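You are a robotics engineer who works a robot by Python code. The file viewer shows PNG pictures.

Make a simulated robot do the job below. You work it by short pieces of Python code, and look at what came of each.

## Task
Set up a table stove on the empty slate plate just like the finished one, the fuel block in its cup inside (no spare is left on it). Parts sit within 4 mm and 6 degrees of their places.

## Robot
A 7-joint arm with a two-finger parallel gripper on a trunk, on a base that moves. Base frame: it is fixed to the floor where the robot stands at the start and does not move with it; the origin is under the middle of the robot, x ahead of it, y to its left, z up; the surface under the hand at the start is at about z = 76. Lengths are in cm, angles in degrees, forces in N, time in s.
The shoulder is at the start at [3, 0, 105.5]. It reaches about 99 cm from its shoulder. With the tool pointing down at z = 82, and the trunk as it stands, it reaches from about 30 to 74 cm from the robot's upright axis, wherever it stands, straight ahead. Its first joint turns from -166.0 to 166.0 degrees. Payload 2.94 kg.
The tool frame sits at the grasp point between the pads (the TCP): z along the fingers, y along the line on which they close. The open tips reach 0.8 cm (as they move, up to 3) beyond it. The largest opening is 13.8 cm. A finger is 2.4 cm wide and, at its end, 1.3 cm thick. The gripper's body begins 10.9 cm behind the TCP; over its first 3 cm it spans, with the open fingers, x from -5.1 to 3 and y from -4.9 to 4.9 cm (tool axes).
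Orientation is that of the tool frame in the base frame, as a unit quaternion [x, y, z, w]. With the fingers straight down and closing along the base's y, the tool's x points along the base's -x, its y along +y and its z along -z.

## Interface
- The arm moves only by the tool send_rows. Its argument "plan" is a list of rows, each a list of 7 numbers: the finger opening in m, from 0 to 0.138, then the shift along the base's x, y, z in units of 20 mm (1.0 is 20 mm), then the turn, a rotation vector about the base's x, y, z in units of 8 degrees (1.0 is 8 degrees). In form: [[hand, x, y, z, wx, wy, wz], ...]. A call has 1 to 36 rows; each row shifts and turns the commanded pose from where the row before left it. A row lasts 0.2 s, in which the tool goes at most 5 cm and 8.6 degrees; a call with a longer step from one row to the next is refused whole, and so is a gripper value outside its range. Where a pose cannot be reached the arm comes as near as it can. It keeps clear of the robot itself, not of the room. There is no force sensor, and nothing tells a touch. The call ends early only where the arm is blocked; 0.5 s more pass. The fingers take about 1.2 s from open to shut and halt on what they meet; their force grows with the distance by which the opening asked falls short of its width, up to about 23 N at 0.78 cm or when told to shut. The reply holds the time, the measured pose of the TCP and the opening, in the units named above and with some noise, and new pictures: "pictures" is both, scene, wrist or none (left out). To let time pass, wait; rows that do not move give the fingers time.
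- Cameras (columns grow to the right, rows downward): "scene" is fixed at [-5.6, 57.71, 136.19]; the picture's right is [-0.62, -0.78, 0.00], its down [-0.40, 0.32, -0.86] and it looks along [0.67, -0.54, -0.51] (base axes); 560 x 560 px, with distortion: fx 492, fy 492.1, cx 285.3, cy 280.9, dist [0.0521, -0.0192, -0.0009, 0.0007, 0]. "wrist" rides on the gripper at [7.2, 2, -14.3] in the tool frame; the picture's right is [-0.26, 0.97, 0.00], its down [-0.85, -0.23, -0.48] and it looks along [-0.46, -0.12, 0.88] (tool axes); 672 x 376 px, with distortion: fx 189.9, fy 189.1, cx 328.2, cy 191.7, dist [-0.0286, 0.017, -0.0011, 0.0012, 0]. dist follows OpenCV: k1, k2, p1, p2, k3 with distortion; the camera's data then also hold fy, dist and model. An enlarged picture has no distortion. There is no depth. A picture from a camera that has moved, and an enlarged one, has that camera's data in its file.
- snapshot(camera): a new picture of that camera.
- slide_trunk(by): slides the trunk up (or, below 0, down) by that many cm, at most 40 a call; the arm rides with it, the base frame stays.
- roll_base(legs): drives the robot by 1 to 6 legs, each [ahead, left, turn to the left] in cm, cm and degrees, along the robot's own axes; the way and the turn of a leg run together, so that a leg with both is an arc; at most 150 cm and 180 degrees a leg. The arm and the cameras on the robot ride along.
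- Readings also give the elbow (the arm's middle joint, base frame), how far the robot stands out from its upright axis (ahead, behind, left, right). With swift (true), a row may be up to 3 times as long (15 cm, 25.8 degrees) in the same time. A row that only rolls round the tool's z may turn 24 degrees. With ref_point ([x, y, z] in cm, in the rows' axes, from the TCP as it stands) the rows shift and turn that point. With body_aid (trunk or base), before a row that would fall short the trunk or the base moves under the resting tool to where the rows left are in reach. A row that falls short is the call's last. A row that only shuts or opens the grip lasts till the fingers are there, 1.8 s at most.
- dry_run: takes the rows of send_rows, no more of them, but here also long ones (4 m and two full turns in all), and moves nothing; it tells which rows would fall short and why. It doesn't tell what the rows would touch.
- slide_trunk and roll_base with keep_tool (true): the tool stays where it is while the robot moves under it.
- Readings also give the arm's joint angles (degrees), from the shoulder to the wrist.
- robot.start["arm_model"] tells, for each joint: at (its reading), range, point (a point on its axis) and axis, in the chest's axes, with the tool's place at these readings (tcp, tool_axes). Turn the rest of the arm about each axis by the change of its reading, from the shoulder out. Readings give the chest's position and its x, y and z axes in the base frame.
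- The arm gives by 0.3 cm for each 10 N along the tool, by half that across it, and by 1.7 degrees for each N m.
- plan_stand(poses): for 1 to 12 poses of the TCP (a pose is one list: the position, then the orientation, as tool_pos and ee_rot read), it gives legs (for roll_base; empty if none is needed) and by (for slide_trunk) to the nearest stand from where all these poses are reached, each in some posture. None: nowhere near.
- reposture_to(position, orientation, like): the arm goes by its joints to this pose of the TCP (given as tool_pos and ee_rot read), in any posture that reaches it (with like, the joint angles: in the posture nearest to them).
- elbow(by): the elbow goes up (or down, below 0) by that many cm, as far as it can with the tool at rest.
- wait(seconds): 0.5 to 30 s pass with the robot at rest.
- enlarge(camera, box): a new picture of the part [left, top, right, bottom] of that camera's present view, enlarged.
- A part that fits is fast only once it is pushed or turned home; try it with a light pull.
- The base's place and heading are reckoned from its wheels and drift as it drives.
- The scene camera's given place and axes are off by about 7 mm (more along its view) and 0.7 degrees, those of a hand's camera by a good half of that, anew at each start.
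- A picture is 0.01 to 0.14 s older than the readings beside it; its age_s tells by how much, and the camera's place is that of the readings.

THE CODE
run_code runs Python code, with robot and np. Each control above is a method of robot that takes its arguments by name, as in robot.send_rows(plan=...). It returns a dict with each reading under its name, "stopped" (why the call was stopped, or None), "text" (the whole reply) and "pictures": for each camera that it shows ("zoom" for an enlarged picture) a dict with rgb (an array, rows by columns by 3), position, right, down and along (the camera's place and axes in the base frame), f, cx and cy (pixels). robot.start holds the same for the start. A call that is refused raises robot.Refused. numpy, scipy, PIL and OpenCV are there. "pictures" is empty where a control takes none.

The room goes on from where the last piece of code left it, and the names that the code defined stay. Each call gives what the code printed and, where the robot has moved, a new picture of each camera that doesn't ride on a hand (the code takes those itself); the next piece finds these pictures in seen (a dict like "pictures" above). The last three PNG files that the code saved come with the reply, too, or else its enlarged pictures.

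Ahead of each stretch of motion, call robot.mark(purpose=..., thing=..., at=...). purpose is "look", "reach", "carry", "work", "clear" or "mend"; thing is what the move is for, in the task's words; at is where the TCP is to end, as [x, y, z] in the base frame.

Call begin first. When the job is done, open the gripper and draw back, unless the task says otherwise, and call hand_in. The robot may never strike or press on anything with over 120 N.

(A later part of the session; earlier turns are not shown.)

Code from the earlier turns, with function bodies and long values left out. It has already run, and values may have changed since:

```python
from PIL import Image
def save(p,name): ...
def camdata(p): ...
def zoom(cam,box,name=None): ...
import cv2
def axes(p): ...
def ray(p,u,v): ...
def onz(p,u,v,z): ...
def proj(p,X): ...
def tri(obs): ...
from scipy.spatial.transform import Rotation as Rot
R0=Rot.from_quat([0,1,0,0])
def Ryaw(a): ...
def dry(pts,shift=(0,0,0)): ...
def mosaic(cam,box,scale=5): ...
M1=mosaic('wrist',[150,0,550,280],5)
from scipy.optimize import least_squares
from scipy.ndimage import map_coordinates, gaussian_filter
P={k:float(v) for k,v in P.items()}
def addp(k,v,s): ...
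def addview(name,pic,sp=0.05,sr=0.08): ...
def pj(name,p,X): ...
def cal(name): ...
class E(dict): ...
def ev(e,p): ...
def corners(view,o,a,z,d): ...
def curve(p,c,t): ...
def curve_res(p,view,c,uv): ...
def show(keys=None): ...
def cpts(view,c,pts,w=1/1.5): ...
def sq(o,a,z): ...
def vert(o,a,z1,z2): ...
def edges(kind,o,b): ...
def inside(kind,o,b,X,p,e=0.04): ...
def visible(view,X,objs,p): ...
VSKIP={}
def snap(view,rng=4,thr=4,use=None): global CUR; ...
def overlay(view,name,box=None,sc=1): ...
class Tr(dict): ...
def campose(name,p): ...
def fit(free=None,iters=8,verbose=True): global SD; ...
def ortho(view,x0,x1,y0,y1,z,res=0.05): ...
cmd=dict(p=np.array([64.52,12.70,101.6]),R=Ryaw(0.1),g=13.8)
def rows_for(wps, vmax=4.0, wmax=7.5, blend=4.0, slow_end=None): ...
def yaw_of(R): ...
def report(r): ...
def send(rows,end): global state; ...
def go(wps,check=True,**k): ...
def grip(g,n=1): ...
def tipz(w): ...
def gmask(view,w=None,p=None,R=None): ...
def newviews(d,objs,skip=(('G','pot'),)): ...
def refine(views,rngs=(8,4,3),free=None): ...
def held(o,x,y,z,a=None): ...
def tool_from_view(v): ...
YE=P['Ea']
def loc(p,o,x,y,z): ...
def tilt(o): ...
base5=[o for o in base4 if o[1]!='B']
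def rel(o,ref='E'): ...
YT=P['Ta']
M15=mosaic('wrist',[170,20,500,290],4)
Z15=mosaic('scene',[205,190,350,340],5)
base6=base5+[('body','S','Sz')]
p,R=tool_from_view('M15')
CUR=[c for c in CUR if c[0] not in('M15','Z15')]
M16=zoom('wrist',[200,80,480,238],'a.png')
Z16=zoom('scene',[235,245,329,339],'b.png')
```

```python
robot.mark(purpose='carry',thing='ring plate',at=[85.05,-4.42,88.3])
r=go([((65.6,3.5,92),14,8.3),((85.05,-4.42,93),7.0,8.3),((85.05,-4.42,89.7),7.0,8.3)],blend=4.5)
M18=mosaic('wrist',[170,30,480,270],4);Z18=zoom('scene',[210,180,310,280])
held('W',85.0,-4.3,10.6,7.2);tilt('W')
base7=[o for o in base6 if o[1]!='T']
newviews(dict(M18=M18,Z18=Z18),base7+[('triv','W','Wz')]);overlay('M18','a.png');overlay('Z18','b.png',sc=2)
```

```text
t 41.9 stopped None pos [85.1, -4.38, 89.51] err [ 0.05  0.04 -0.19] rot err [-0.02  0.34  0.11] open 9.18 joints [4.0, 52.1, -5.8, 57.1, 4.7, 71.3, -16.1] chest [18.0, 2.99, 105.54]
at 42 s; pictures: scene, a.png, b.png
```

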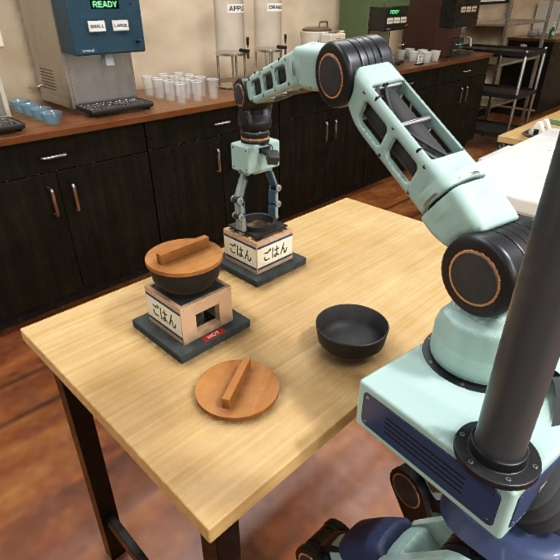

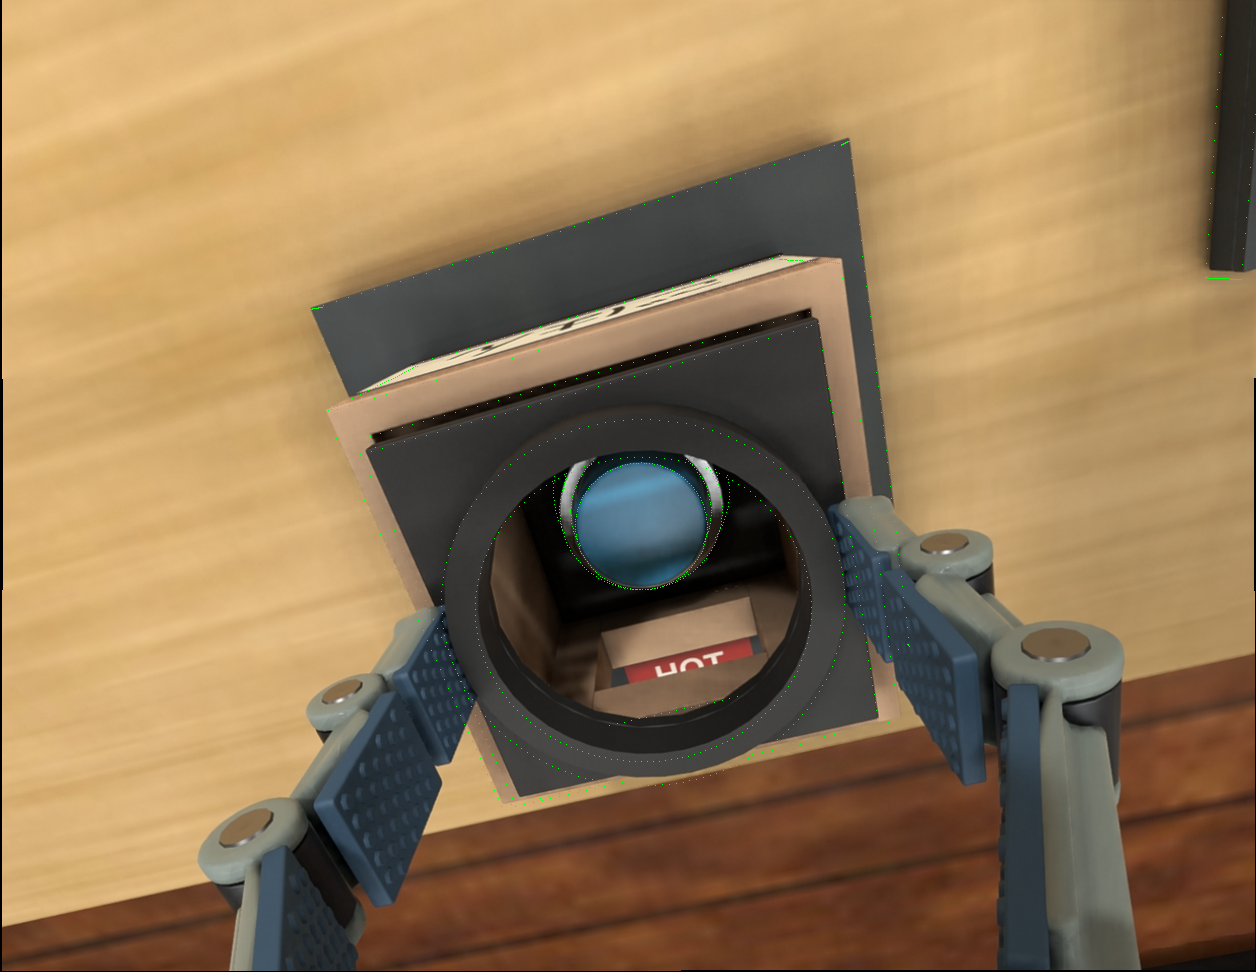

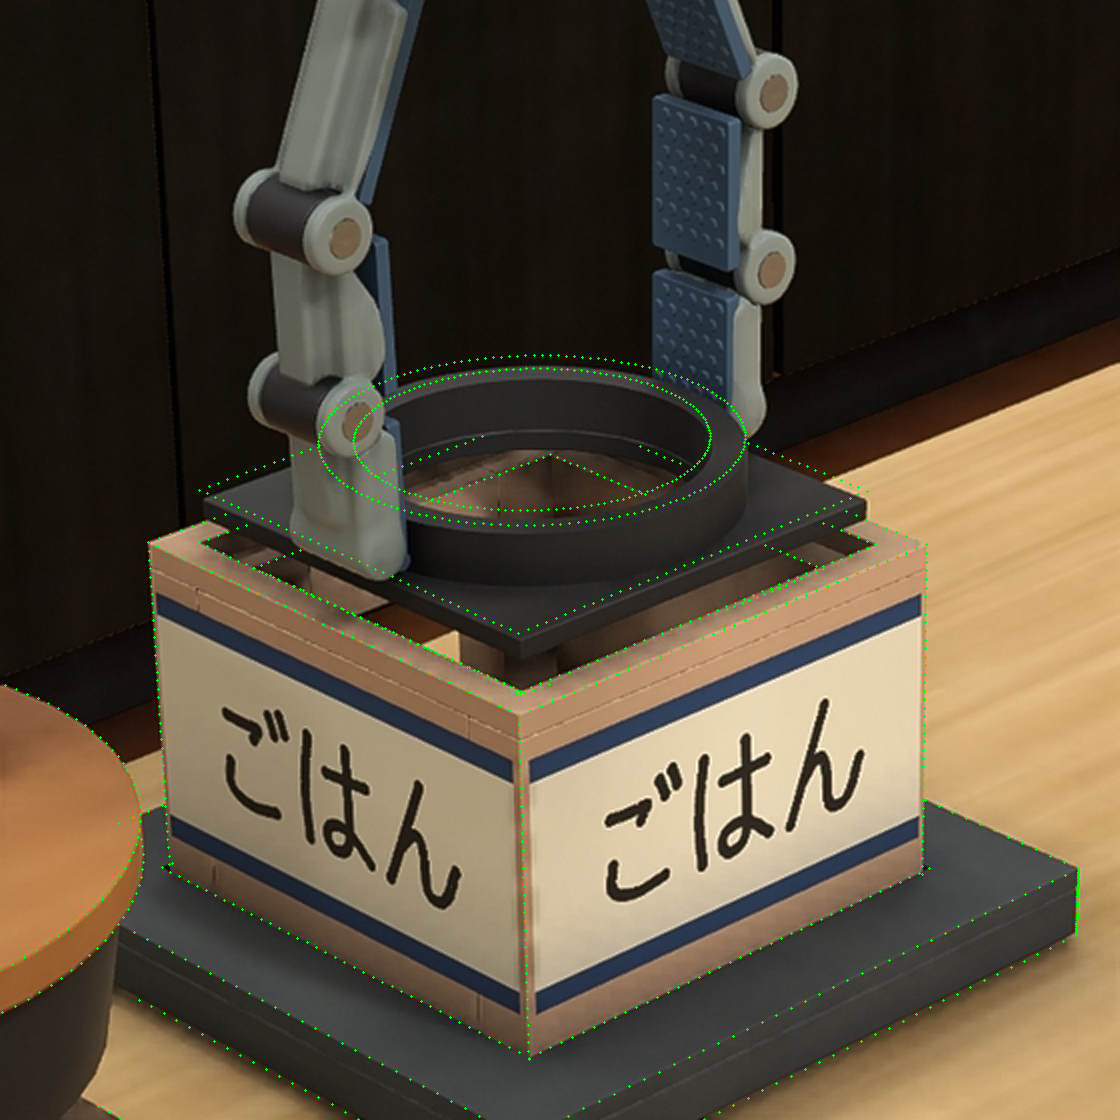

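```python
corners('M18','W','at','Wz+tt',{'--':(366,450),'-+':(818,321),'++':(879,718),'+-':(520,797)})
corners('Z18','W','at','Wz+tt',{'++':(102,249),'-+':(260,321),'--':(433,250)})
corners('M18','S','ab','Sz+hb',{'--':(327,410),'-+':(842,259),'+-':(503,804)})
corners('M18','E','as_','hs',{'--':(311,308),'-+':(849,139)})
fit();refine(['M18','Z18'],(3,3))
print('plate vs body',rel('W','S'),'body',rel('S'),'ledge',P['Sz']+P['hb']-P['dl']);overlay('M18','a.png',(280,120,1000,850));overlay('Z18','b.png',(60,140,500,400),2.5)
```

```text
n 7454 median|r| 0.22 step 0.0007
n 7932 median|r| 0.23 step 0.0011
n 7955 median|r| 0.23 step 0.0018
plate vs body [ 0.01  0.05 10.42  0.41  0.34  0.2 ] body [-0.1   0.06  1.63 -0.02  0.    0.  ] ledge 9.11929171350359
at 42 s; pictures: a.png, b.png
```

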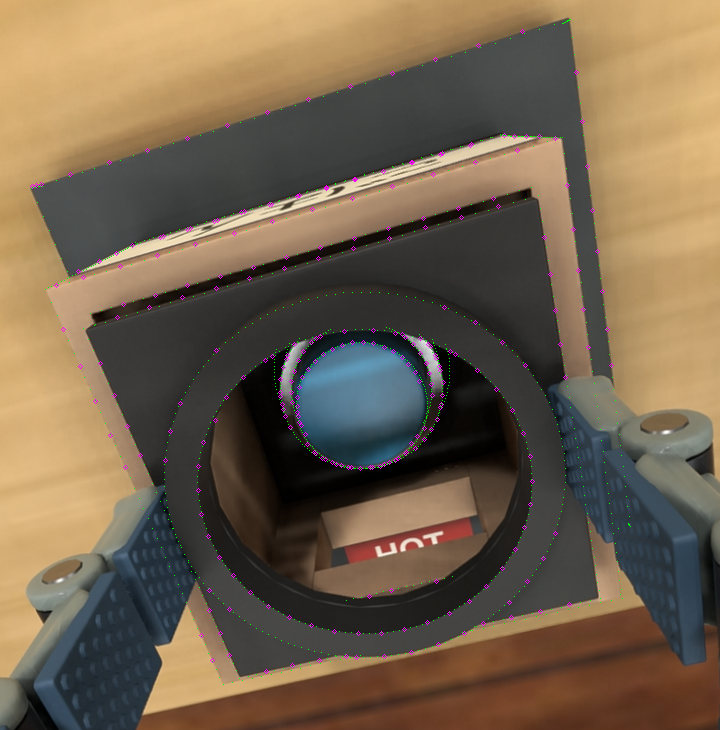

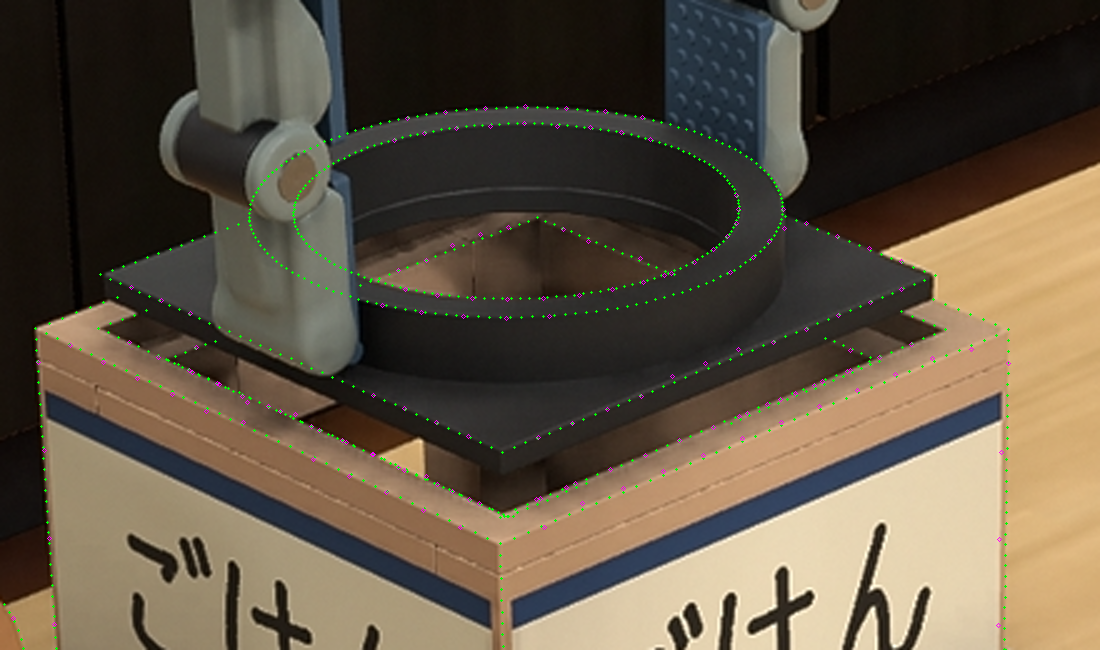

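```python
r=go([((85.06,-4.47,89.45),6.6,8.3),((85.06,-4.47,88.42),6.6,8.3)],vmax=0.6,blend=0.12)
M19=mosaic('wrist',[200,50,440,260],4);Z19=zoom('scene',[210,180,310,280])
held('X',P['Sx'],P['Sy'],9.27,7.25);tilt('X')
newviews(dict(M19=M19,Z19=Z19),base7+[('triv','X','Xz')]);refine(['M19','Z19'],(5,4,3))
print('plate vs body',rel('X','S'),'ledge',P['Sz']+P['hb']-P['dl']);overlay('M19','a.png');overlay('Z19','b.png',(60,140,500,400),2.5)
```

```text
t 43.1 stopped None pos [85.13, -4.35, 88.45] err [0.07 0.12 0.03] rot err [-0.02  0.34  0.05] open 9.18 joints [4.0, 52.7, -5.8, 57.8, 4.8, 69.9, -15.7] chest [17.99, 2.98, 105.54]
n 8454 median|r| 0.23 step 0.0129
plate vs body [0.03 0.01 9.31 1.27 0.05 0.08] ledge 9.110643991901574
at 43 s; pictures: scene, a.png, b.png
```

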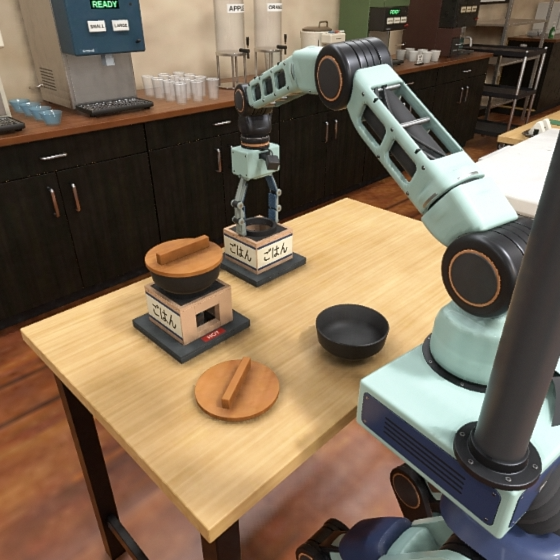

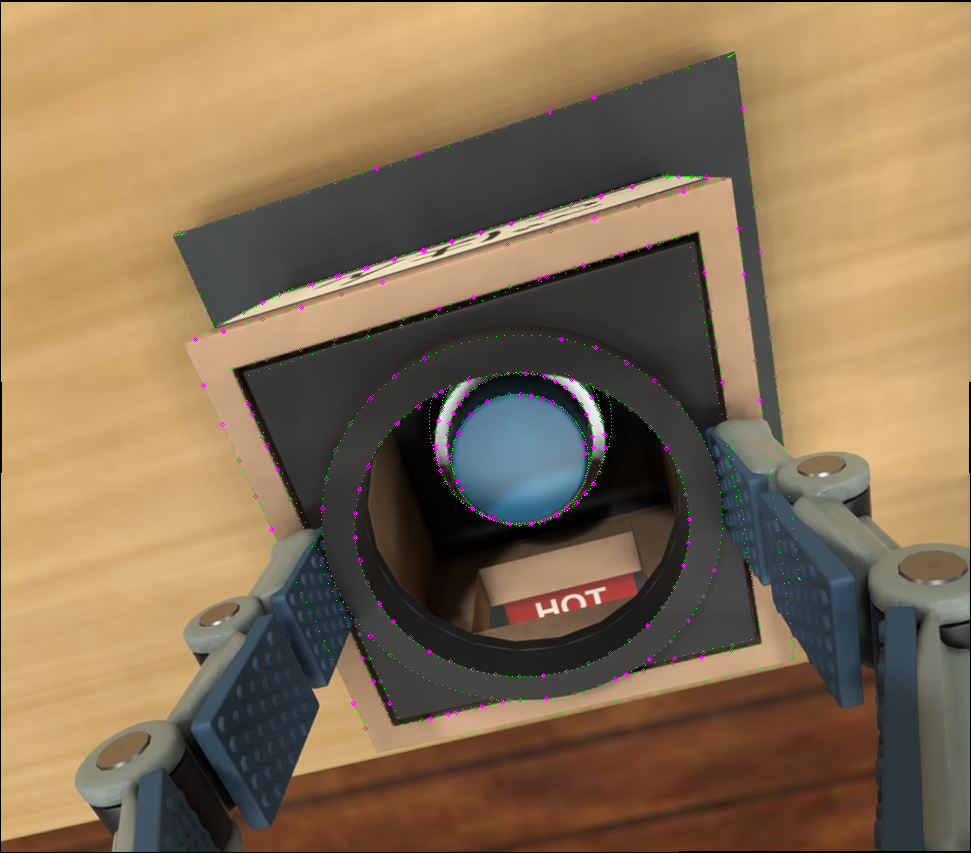

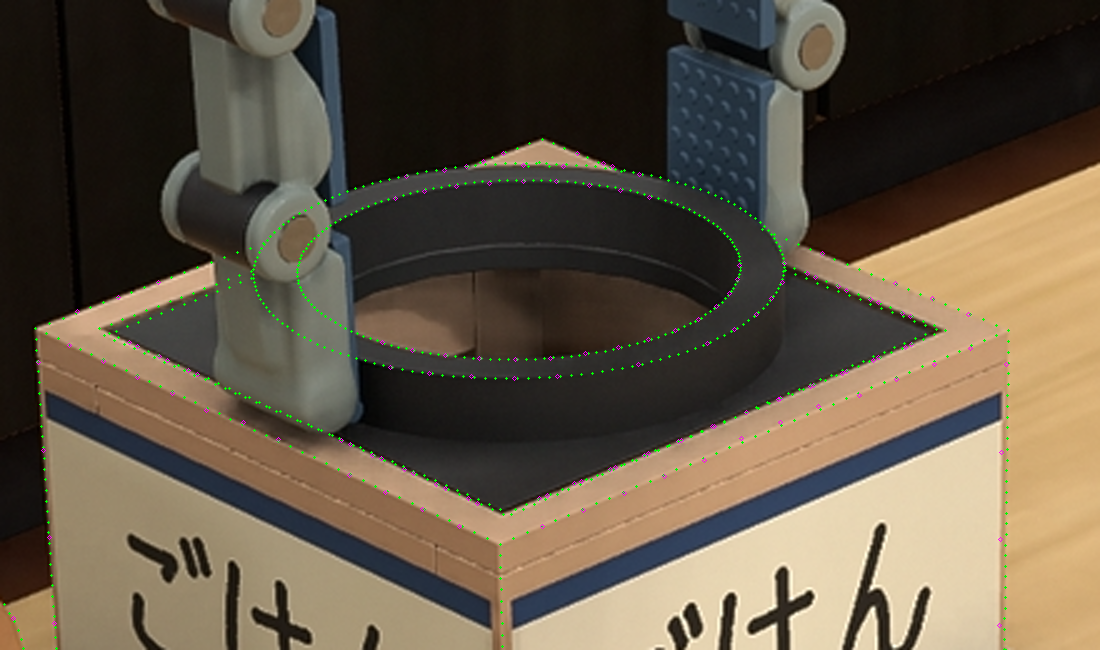

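```python
ZP=zoom('scene',[305,285,399,379]);addview('ZP',ZP)
im=cv2.resize((255*(ZP['rgb']/255.)**0.55).astype(np.uint8),None,fx=2,fy=2,interpolation=cv2.INTER_CUBIC)
for rr,z,col in [(P['pr'],P['ph'],(0,255,0)),(P['pr'],P['ph']-1,(255,0,0)),(P['pr'],P['ph']-2,(255,0,0)),(P['pr'],P['ph']-3,(255,0,0)),(3.7,-0.15,(0,255,255))]:
    for q in pj('ZP',P,curve(P,('circ','P',rr,z),np.linspace(0,6.28,120))): cv2.circle(im,(int(q[0]*2+1),int(q[1]*2+1)),1,col,-1)
Image.fromarray(im).save('a.png')
g=ZP['rgb'].astype(float)[...,0]
c=cal('ZP');C=np.array([P['Px'],P['Py']])
for v in range(230,440,12):
    row=g[v];dark=np.where(row<60)[0]
    out=[]
    for u in (dark.min()-.5,dark.max()+.5):
        o,d=ray(c,u,v);t=np.dot(C-o[:2],d[:2])/np.dot(d[:2],d[:2]);X=o+t*d;out.append((round(np.linalg.norm(X[:2]-C),2),round(X[2]-P['z0'],2)))
    print(v,[tuple(map(float,o)) for o in out])
show(['Px','Py','pr','pri','ph'])
im=(255*(M1['rgb'][0:520,60:700]/255.)**0.55).astype(np.uint8);Image.fromarray(cv2.resize(im,None,fx=1.5,fy=1.5)).save('b.png')
```

```text
230 [(6.83, 5.06), (6.63, 6.68)]
242 [(6.75, 4.6), (6.74, 6.25)]
254 [(6.61, 4.12), (6.82, 5.81)]
266 [(6.43, 3.65), (6.69, 5.32)]
278 [(6.28, 3.18), (6.58, 4.83)]
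290 [(6.14, 2.7), (6.72, 4.4)]
302 [(5.96, 2.22), (6.65, 3.92)]
314 [(5.87, 1.74), (6.46, 3.4)]
326 [(5.72, 1.26), (6.35, 2.9)]
338 [(5.57, 0.77), (6.28, 2.41)]
350 [(5.39, 0.29), (6.17, 1.9)]
362 [(5.27, -0.2), (6.07, 1.4)]
374 [(5.09, -0.69), (5.93, 0.88)]
386 [(4.67, -1.18), (5.82, 0.37)]
398 [(4.68, -1.68), (5.49, -0.2)]
410 [(4.4, -2.17), (4.98, -0.82)]
422 [(4.11, -2.66), (4.67, -1.39)]
434 [(3.62, -3.14), (4.4, -1.95)]
Px=46.54±0.04  Py=1.37±0.04  pr=6.87±0.01  pri=6.50±0.01  ph=5.47±0.01
at 43 s; pictures: a.png, b.png
```

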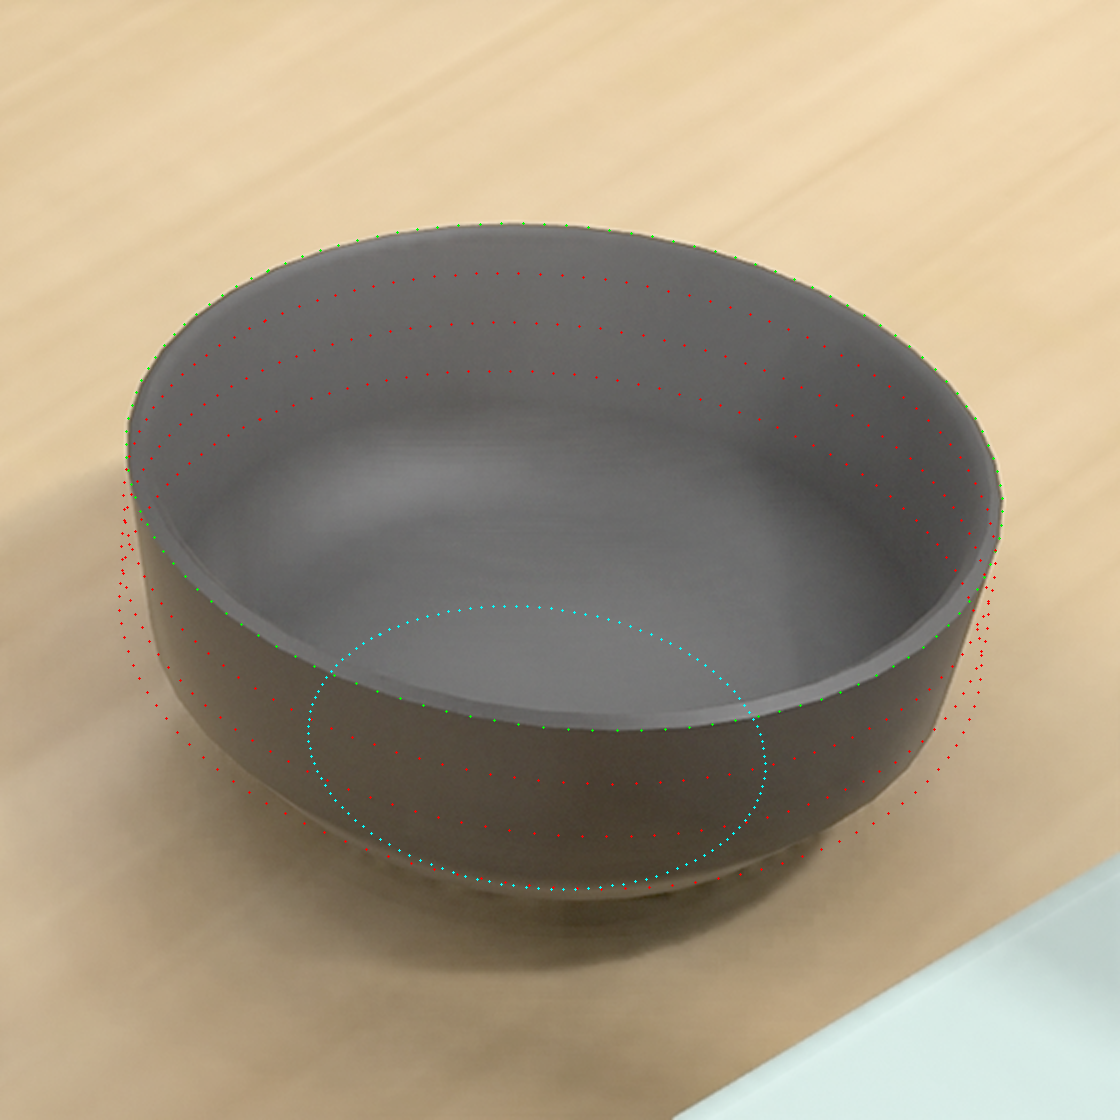

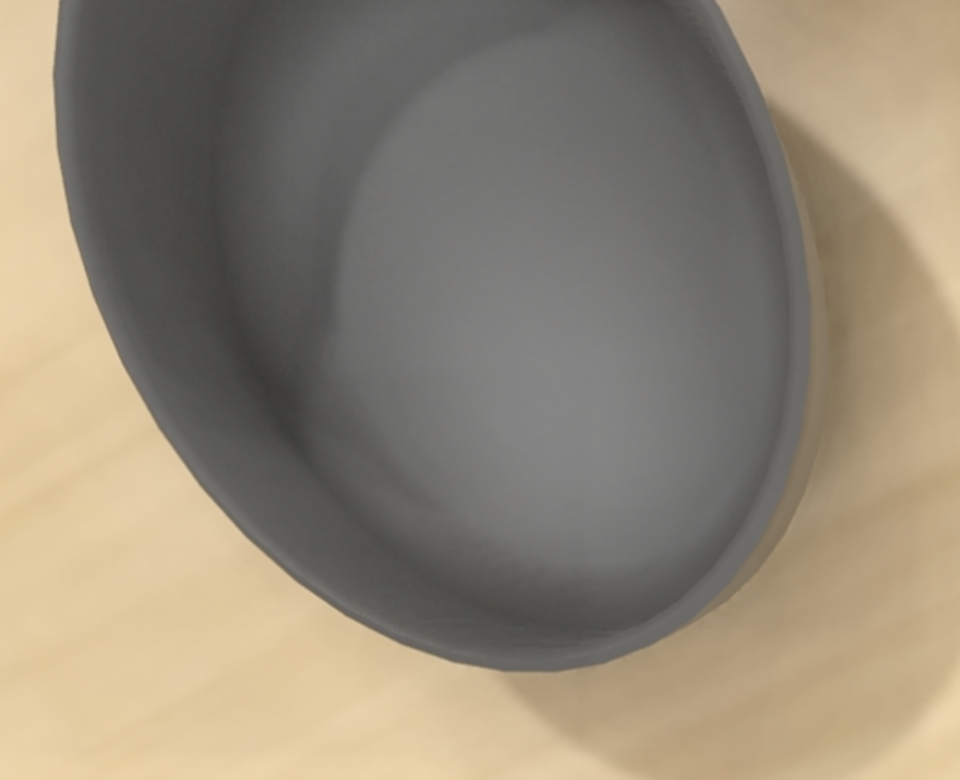

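```python
g=gaussian_filter(ZP['rgb'].astype(float)[...,0],0.7)
c=cal('ZP');C=np.array([P['Px'],P['Py']]);pts=[]
for v in range(235,420,5):
    row=g[v];dark=np.where(row<62)[0]
    for u,s in((dark.min(),-1),(dark.max(),1)):
        us=np.arange(u-4,u+5);gr=s*(row[us+1]-row[us-1]);i=np.argmax(gr[1:-1])+1
        du=0.5*(gr[i-1]-gr[i+1])/(gr[i-1]-2*gr[i]+gr[i+1]-1e-9);pts.append((us[i]+du,v))
zs=np.arange(0.6,5.48,0.05)
Dm=[]
for u,v in pts:
    X=np.array([onz(c,u,v,P['z0']+z) for z in zs]);Dm.append(np.linalg.norm(X[:,:2]-C,axis=1))
Dm=np.array(Dm)
for side in(0,1): print([ (round(float(z),2),round(float(r),2)) for z,r in list(zip(zs,Dm[side::2].min(0)))[::-6]])
def prof(x): return np.interp(zs,[0.6,x[1],5.47],[x[2],x[0],x[3]])
s=least_squares(lambda x:(Dm-prof(x)).min(1),[6.3,2.6,4.5,6.87],loss='soft_l1',f_scale=0.03);print(s.x,np.degrees(np.arctan((s.x[3]-s.x[0])/(5.47-s.x[1]))),np.median(abs(s.fun)))
ZF=zoom('scene',[137,240,231,334]);Image.fromarray(cv2.resize((255*(ZF['rgb']/255.)**0.5).astype(np.uint8),None,fx=2,fy=2,interpolation=cv2.INTER_CUBIC)).save('a.png')
```

```text
[(5.45, 6.87), (5.15, 6.75), (4.85, 6.64), (4.55, 6.55), (4.25, 6.49), (3.95, 6.43), (3.65, 6.35), (3.35, 6.23), (3.05, 6.13), (2.75, 6.0), (2.45, 5.73), (2.15, 5.4), (1.85, 5.09), (1.55, 4.78), (1.25, 4.48), (0.95, 4.2), (0.65, 3.94)]
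[(5.45, 6.4), (5.15, 6.49), (4.85, 6.41), (4.55, 6.35), (4.25, 6.33), (3.95, 6.33), (3.65, 6.36), (3.35, 6.39), (3.05, 6.33), (2.75, 6.28), (2.45, 6.16), (2.15, 6.07), (1.85, 6.01), (1.55, 5.82), (1.25, 5.61), (0.95, 5.42), (0.65, 5.24)]
[6.3  2.84 5.46 6.7 ] 8.520698498459293 0.09069863267915634
at 43 s; pictures: a.png
```

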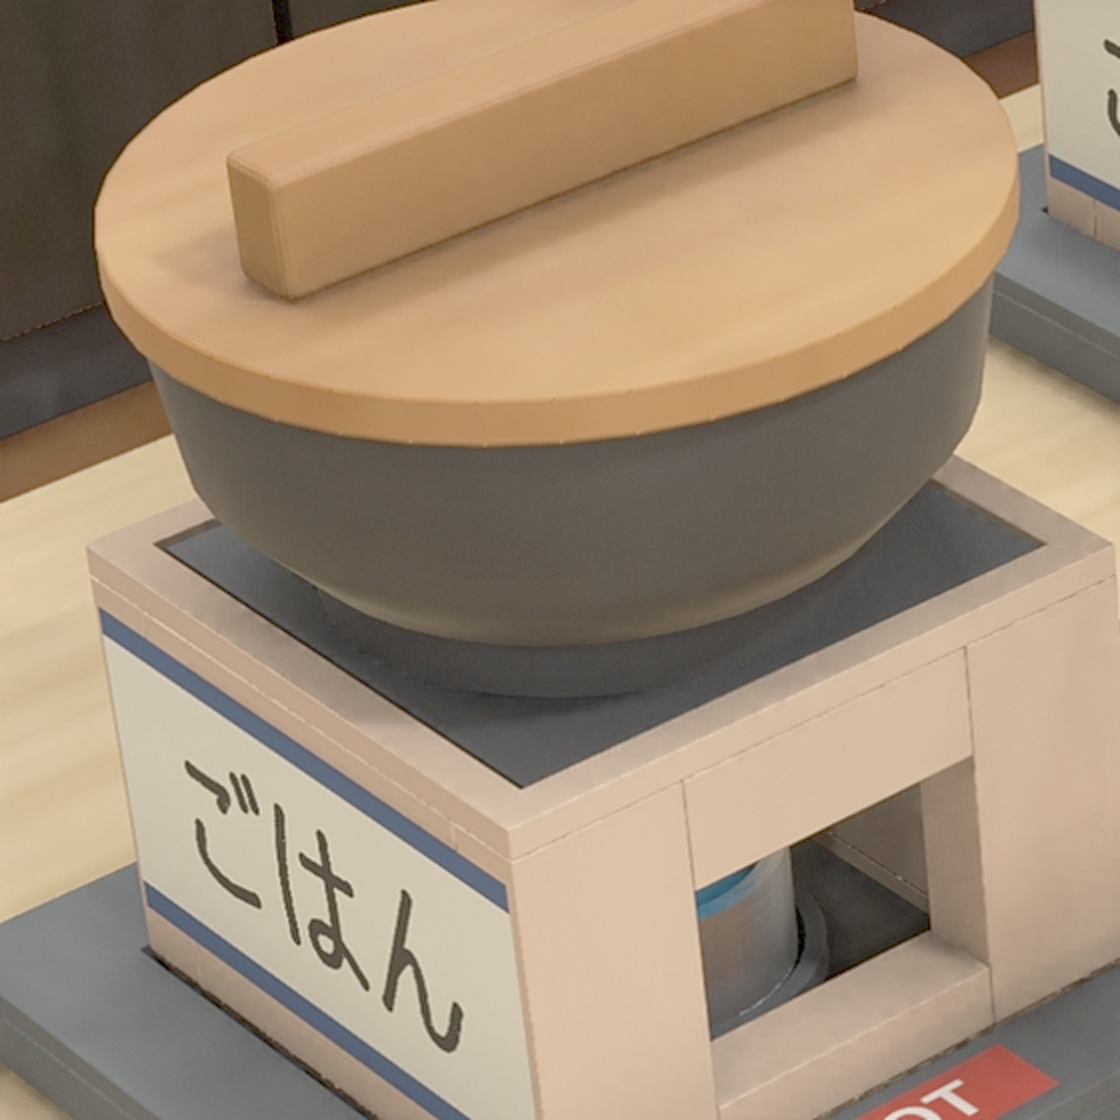

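```python
def trace(img,poly,n=8,rng=3):
    g=gaussian_filter(np.log(img.astype(float)[...,0]+5),0.8);out=[]
    for a,b in zip(poly[:-1],poly[1:]):
        a,b=np.array(a)/2.,np.array(b)/2.;d=(b-a)/np.linalg.norm(b-a);nn=np.array([d[1],-d[0]])
        for t in np.linspace(0.05,0.95,n):
            s=np.arange(-rng,rng+.01,.1);q=a+(b-a)*t+s[:,None]*nn;pr=map_coordinates(g,[q[:,1],q[:,0]],order=1)
            gr=abs(pr[10:]-pr[:-10]);out.append(q[5+np.argmax(gr)])
    return out
Lp=trace(ZP['rgb'],[(130,480),(147,600),(157,655),(178,697),(250,775)]);Rp=trace(ZP['rgb'],[(998,545),(960,657),(935,731),(909,768),(830,833)])
def dm(pts): return np.array([np.linalg.norm(np.array([onz(c,u,v,P['z0']+z) for z in zs])[:,:2]-C,axis=1) for u,v in pts])
DL,DR=dm(Lp),dm(Rp)
for D in(DL,DR): print([ (round(float(z),2),round(float(r),2)) for z,r in list(zip(zs,D.min(0)))[::-6]])
Dm=np.r_[DL,DR]
s=least_squares(lambda x:(Dm-prof(x)).min(1),[6.3,2.6,4.5,6.87],loss='soft_l1',f_scale=0.03);print(s.x,np.degrees(np.arctan((s.x[3]-s.x[0])/(5.47-s.x[1]))),np.median(abs(s.fun)))
```

```text
[(5.45, 6.87), (5.15, 6.8), (4.85, 6.76), (4.55, 6.71), (4.25, 6.67), (3.95, 6.63), (3.65, 6.59), (3.35, 6.55), (3.05, 6.5), (2.75, 6.45), (2.45, 6.39), (2.15, 6.24), (1.85, 6.01), (1.55, 5.78), (1.25, 5.56), (0.95, 5.36), (0.65, 5.18)]
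[(5.45, 6.86), (5.15, 6.81), (4.85, 6.76), (4.55, 6.72), (4.25, 6.67), (3.95, 6.62), (3.65, 6.59), (3.35, 6.54), (3.05, 6.48), (2.75, 6.44), (2.45, 6.4), (2.15, 6.26), (1.85, 6.04), (1.55, 5.82), (1.25, 5.62), (0.95, 5.44), (0.65, 5.28)]
[6.38 2.3  4.46 6.86] 8.650516273377878 0.0061584265258263216
at 43 s; pictures: none, as the robot has not moved
```

```python
TILT=8.65
def potpose(cx,cy,zrim,phi,back=0.):
    R=Rot.from_euler('z',phi+90,degrees=True)*Rot.from_euler('x',TILT,degrees=True)*R0
    u=np.array([np.cos(np.radians(phi)),np.sin(np.radians(phi)),0])
    return np.array([cx,cy,zrim])+6.64*u-R.apply([0,0,1])*(0.33+back),R
zr=P['z0']+P['ph']
pg,Rg=potpose(P['Px'],P['Py'],zr,-68);pp,_=potpose(P['Px'],P['Py'],zr,-68,4.3);pa,_=potpose(P['Px'],P['Py'],zr,-68,10)
pl,Rl=potpose(P['Sx'],P['Sy'],91.9,-100)
print(pg,pp,pl)
dry([((85.06,-4.47,93),6.6),(pa,Rg),(pg,Rg),(pg+[0,0,14],Rg),(pl+[0,0,5],Rl),(pl,Rl)])
```

```text
[49.05 -4.83 81.93] [49.29 -5.43 86.18] [ 83.74 -10.91  92.23]
every row is in reach
at 43 s; pictures: scene
```

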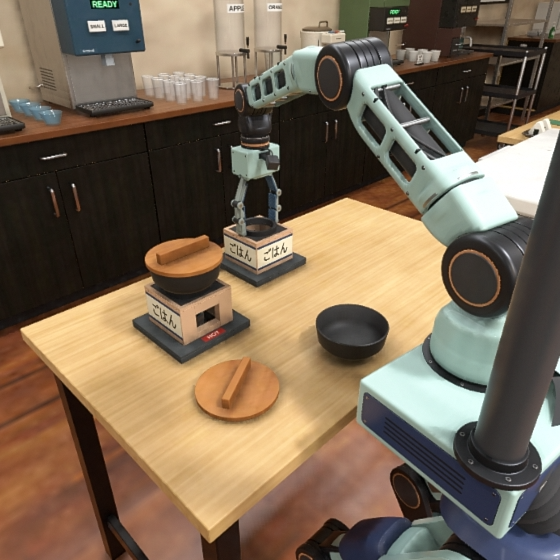

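```python
robot.mark(purpose='clear',thing='ring plate',at=[85.06,-4.47,93])
r=grip(10.6)
robot.mark(purpose='reach',thing='pot',at=[float(x) for x in pg])
r=go([((85.06,-4.47,94),6.6,10.6),(pa+[1,0,0.5],Rg,2.8),(pp,Rg,2.6)],blend=3.5)
M20=mosaic('wrist',[215,20,520,290],4);Z20=mosaic('scene',[205,200,410,380],4)
held('Y',P['Sx'],P['Sy'],9.27,7.25)
base8=base7+[('triv','Y','Yz')]
newviews(dict(M20=M20,Z20=Z20),base8);overlay('M20','a.png');overlay('Z20','b.png')
```

```text
t 43.9 stopped None pos [84.83, -4.47, 88.58] err [-0.23  0.    0.16] rot err [-0.01  0.23  0.05] open 10.55 joints [4.1, 52.7, -5.8, 57.9, 4.8, 69.8, -15.8] chest [17.96, 2.99, 105.54]
t 47.3 stopped None pos [49.17, -5.43, 86.18] err [-0.12 -0.    0.  ] rot err [0.05 0.31 0.1 ] open 2.72 joints [18.6, 10.8, -4.2, 135.5, 10.6, 40.6, -53.0] chest [17.96, 2.99, 105.54]
at 47 s; pictures: scene, a.png, b.png
```

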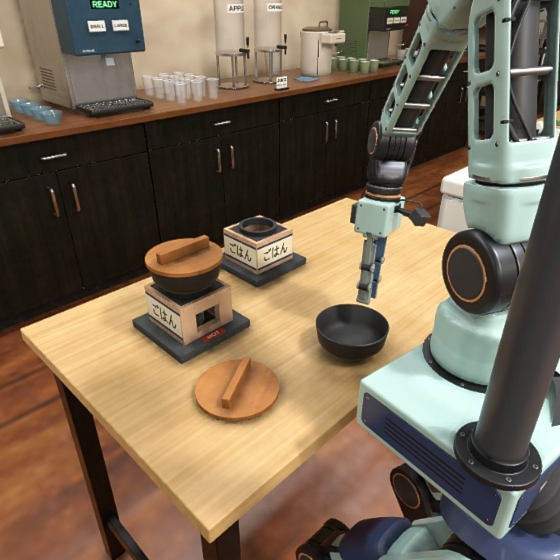

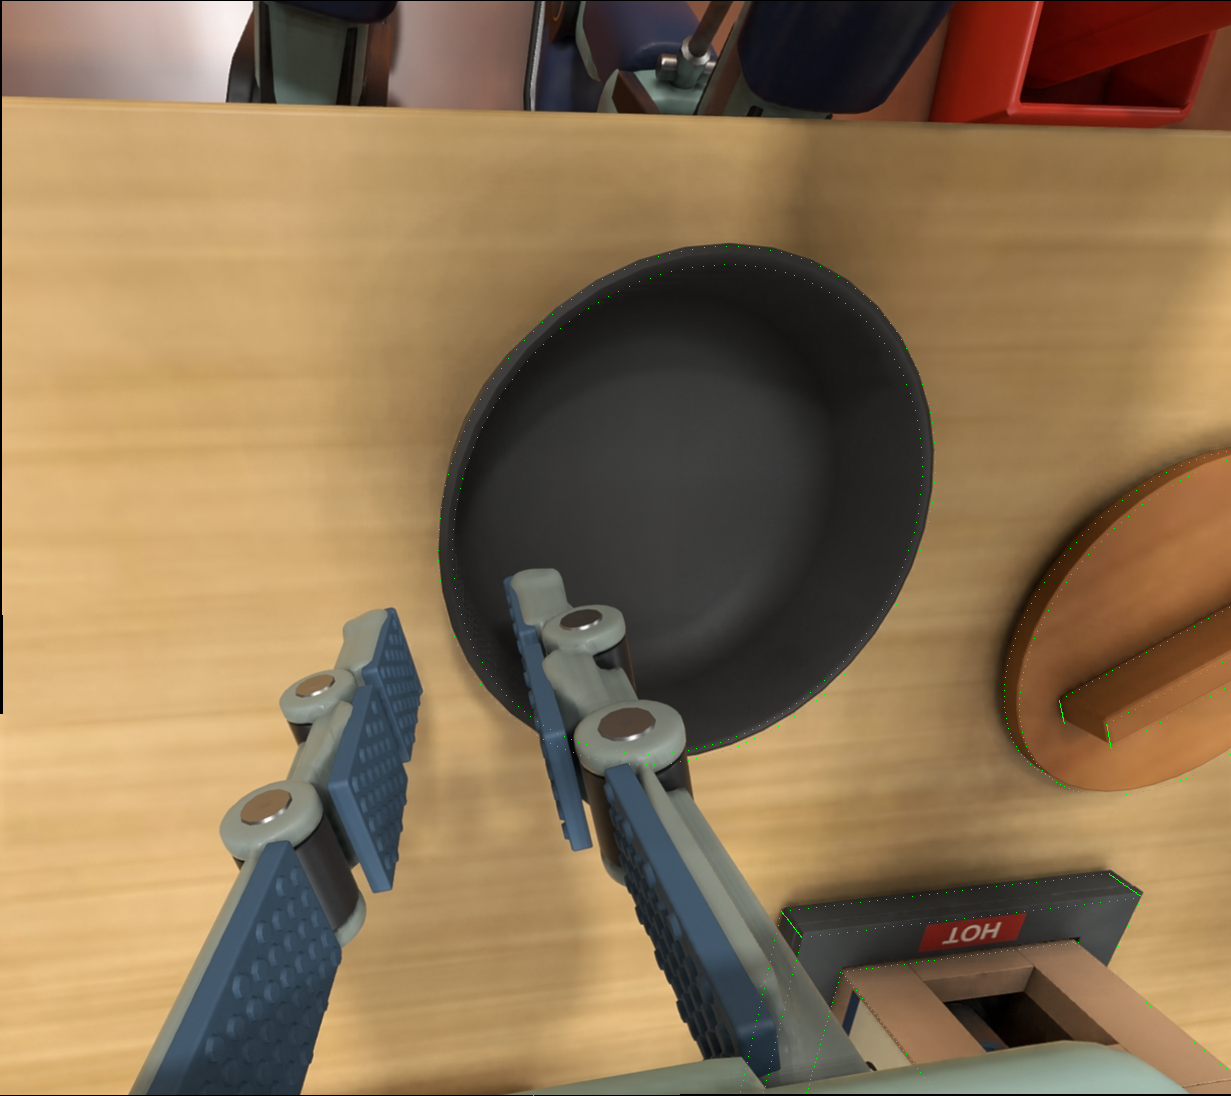

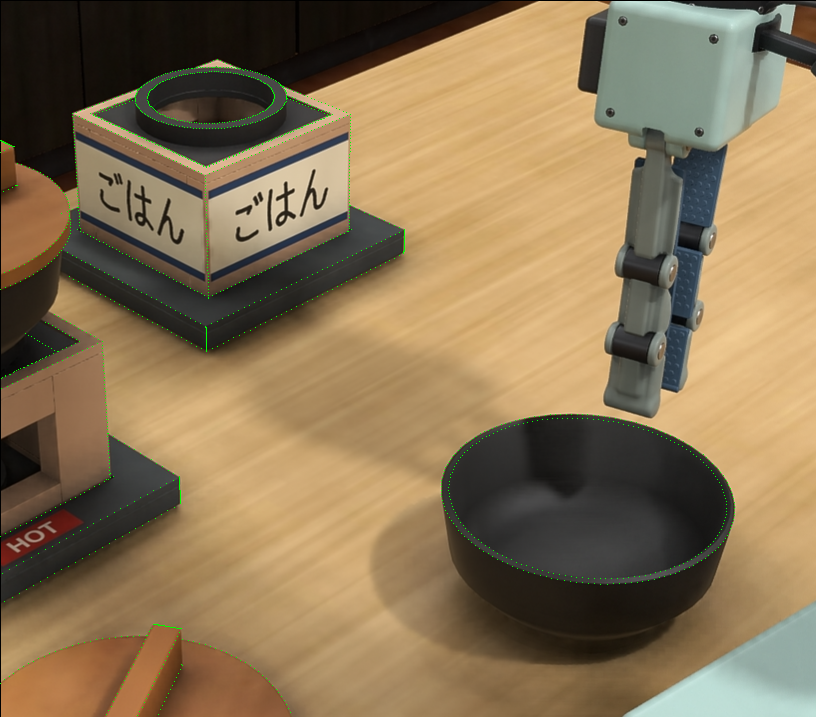

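```python
VSKIP['Z20'].append('Y');VSKIP['M20'].append('Y')
refine(['M20','Z20'],(4,3));show(['Px','Py','ph','z0','Lx','Ly','La'])
p,R=tool_from_view('M20');print(p-cmd['p'])
zr=P['z0']+P['ph'];pg,Rg=potpose(P['Px'],P['Py'],zr,-68)
off=np.clip(cmd['p']-p,-.12,.12)*[1,1,0]
r=go([(pg+off,Rg,2.6)],vmax=2)
r=grip(0)
M21=mosaic('wrist',[250,50,480,250],4);Z21=zoom('scene',[300,260,410,370])
held('Pb',P['Px'],P['Py'],0);tilt('Pb')
base9=[o for o in base8 if o[1]!='P']
newviews(dict(M21=M21,Z21=Z21),base9+[('pot','Pb','Pbz')]);refine(['M21','Z21'],(6,4,3));print(rel('Pb','P'));overlay('M21','a.png');overlay('Z21','b.png',sc=1.6)
```

```text
n 8885 median|r| 0.23 step 0.002
Px=46.53±0.04  Py=1.39±0.04  ph=5.47±0.01  z0=76.24±0.22  Lx=49.61±0.04  Ly=25.39±0.04  La=37.31±0.12
[-0.1   0.03  0.02]
t 48.6 stopped None pos [49.11, -4.84, 82.03] err [-0.02  0.   -0.01] rot err [0.05 0.31 0.1 ] open 2.72 joints [18.8, 16.9, -2.9, 137.4, 13.1, 32.7, -55.0] chest [17.96, 2.99, 105.54]
t 49.4 stopped None pos [49.11, -4.82, 82.04] err [-0.02  0.02  0.  ] rot err [0.05 0.31 0.1 ] open 0.4 joints [18.9, 16.9, -2.9, 137.4, 13.1, 32.7, -55.0] chest [17.96, 2.99, 105.54]
n 8982 median|r| 0.23 step 0.0011
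[ 0.02 -0.04 -0.01   nan -0.02 -0.12]
at 49 s; pictures: scene, a.png, b.png
```

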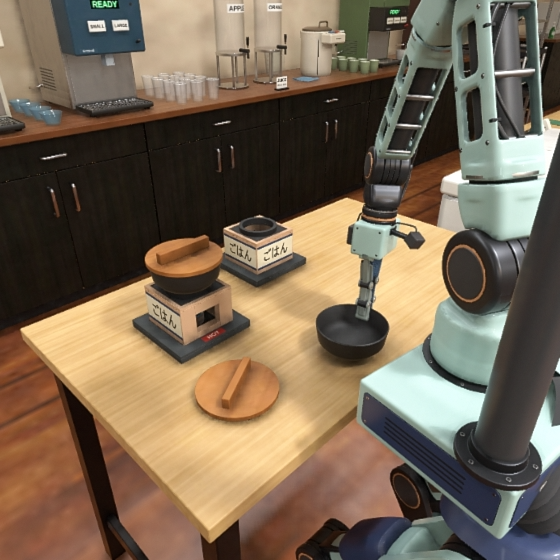

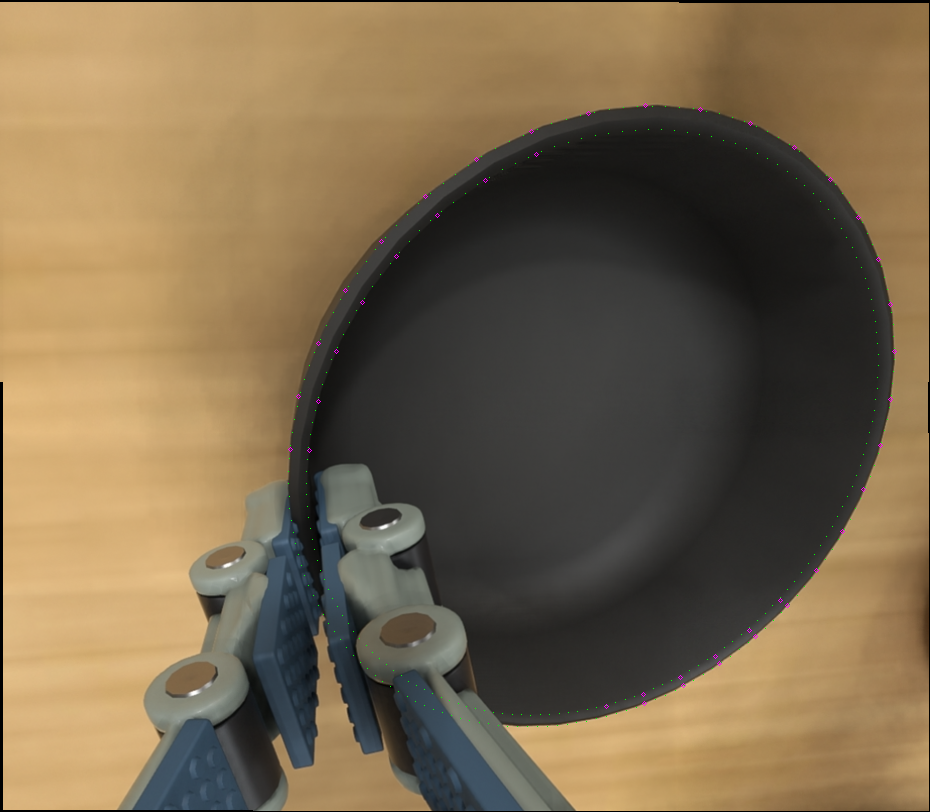

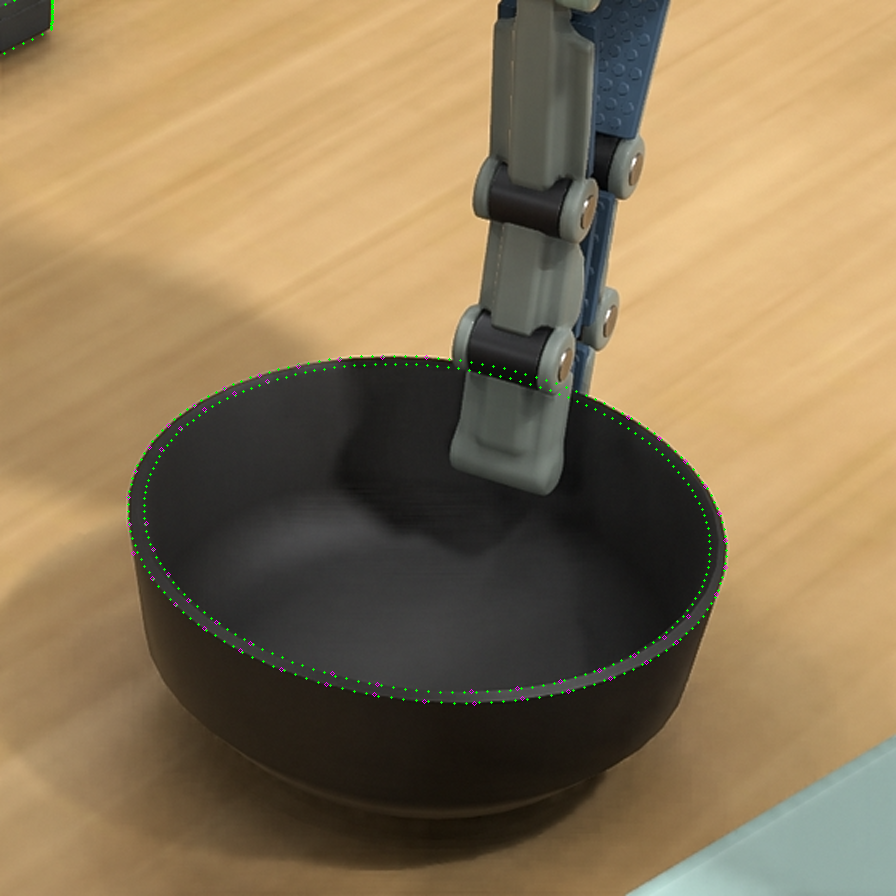

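```python
robot.mark(purpose='carry',thing='pot',at=[float(x) for x in pl])
pick_p=cmd['p'].copy()
r=go([(pick_p+[0.3,0,3.5],Rg,0)],vmax=2)
M22=mosaic('wrist',[250,50,480,250],4);Z22=zoom('scene',[300,250,410,360])
held('Pc',P['Px']+.3,P['Py'],3.4);tilt('Pc')
newviews(dict(M22=M22,Z22=Z22),base9+[('pot','Pc','Pcz')]);overlay('M22','a.png');overlay('Z22','b.png',sc=1.6)
```

```text
t 51.0 stopped None pos [49.26, -4.88, 85.43] err [-0.17 -0.04 -0.11] rot err [-0.35 -0.    0.09] open 0.55 joints [17.7, 11.3, -3.7, 136.1, 10.5, 38.8, -51.8] chest [17.99, 2.99, 105.54]
at 51 s; pictures: scene, a.png, b.png
```

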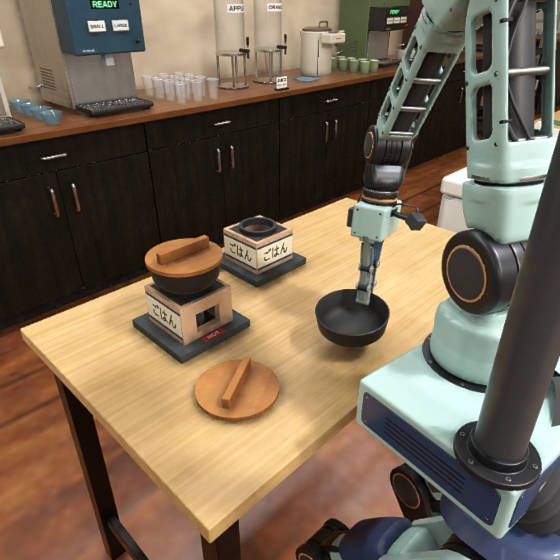

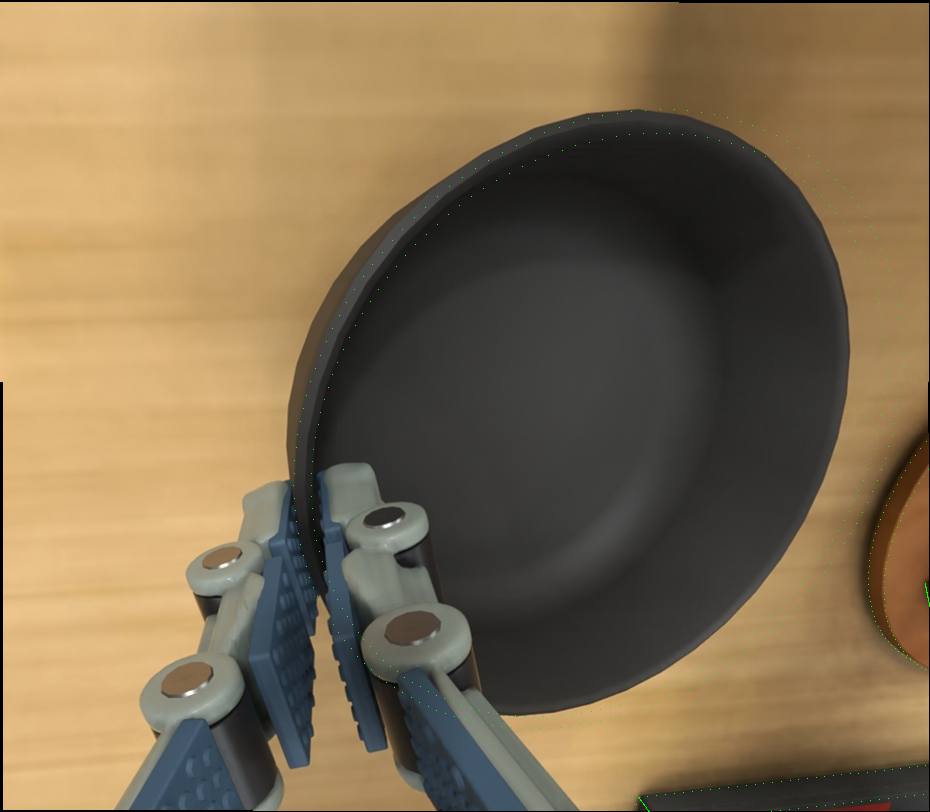

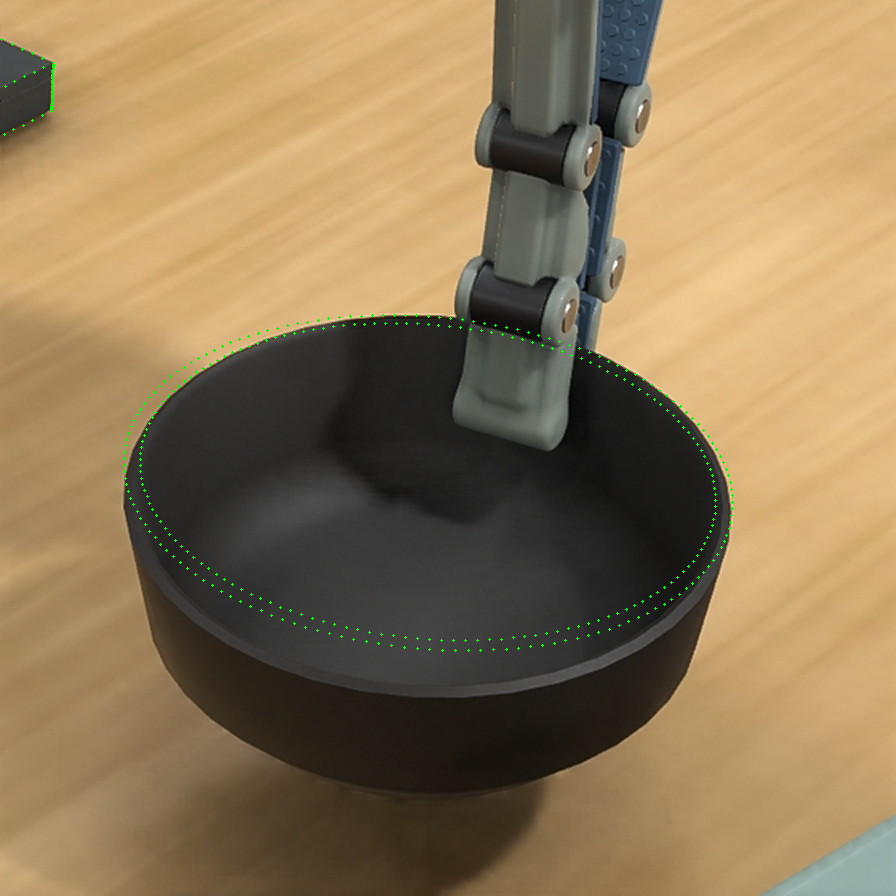

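```python
def tilt(o,s=10): addp(o+'u',0,s);addp(o+'v',0,s)
tilt('Pc')
cpts('M22',('circ','Pc','pr','Pcz+ph'),[(637,110),(849,345),(520,715),(780,558),(790,181),(520,139),(298,440)])
cpts('Z22',('circ','Pc','pr','Pcz+ph'),np.array([(124,500),(460,697),(731,520),(420,315),(280,665),(650,645)])/1.6)
fit();refine(['M22','Z22'],(4,3));print(rel('Pc','P'));show(['Pcx','Pcy','Pcz','Pcu','Pcv']);overlay('M22','a.png');overlay('Z22','b.png',sc=1.6)
```

```text
n 8995 median|r| 0.23 step 0.0014
n 9094 median|r| 0.23 step 0.0009
[ 0.52 -0.57  2.81   nan -5.81 -2.33]
Pcx=47.04±0.04  Pcy=0.80±0.04  Pcz=2.81±0.02  Pcu=-5.81±0.13  Pcv=-2.33±0.11
at 51 s; pictures: a.png, b.png
```

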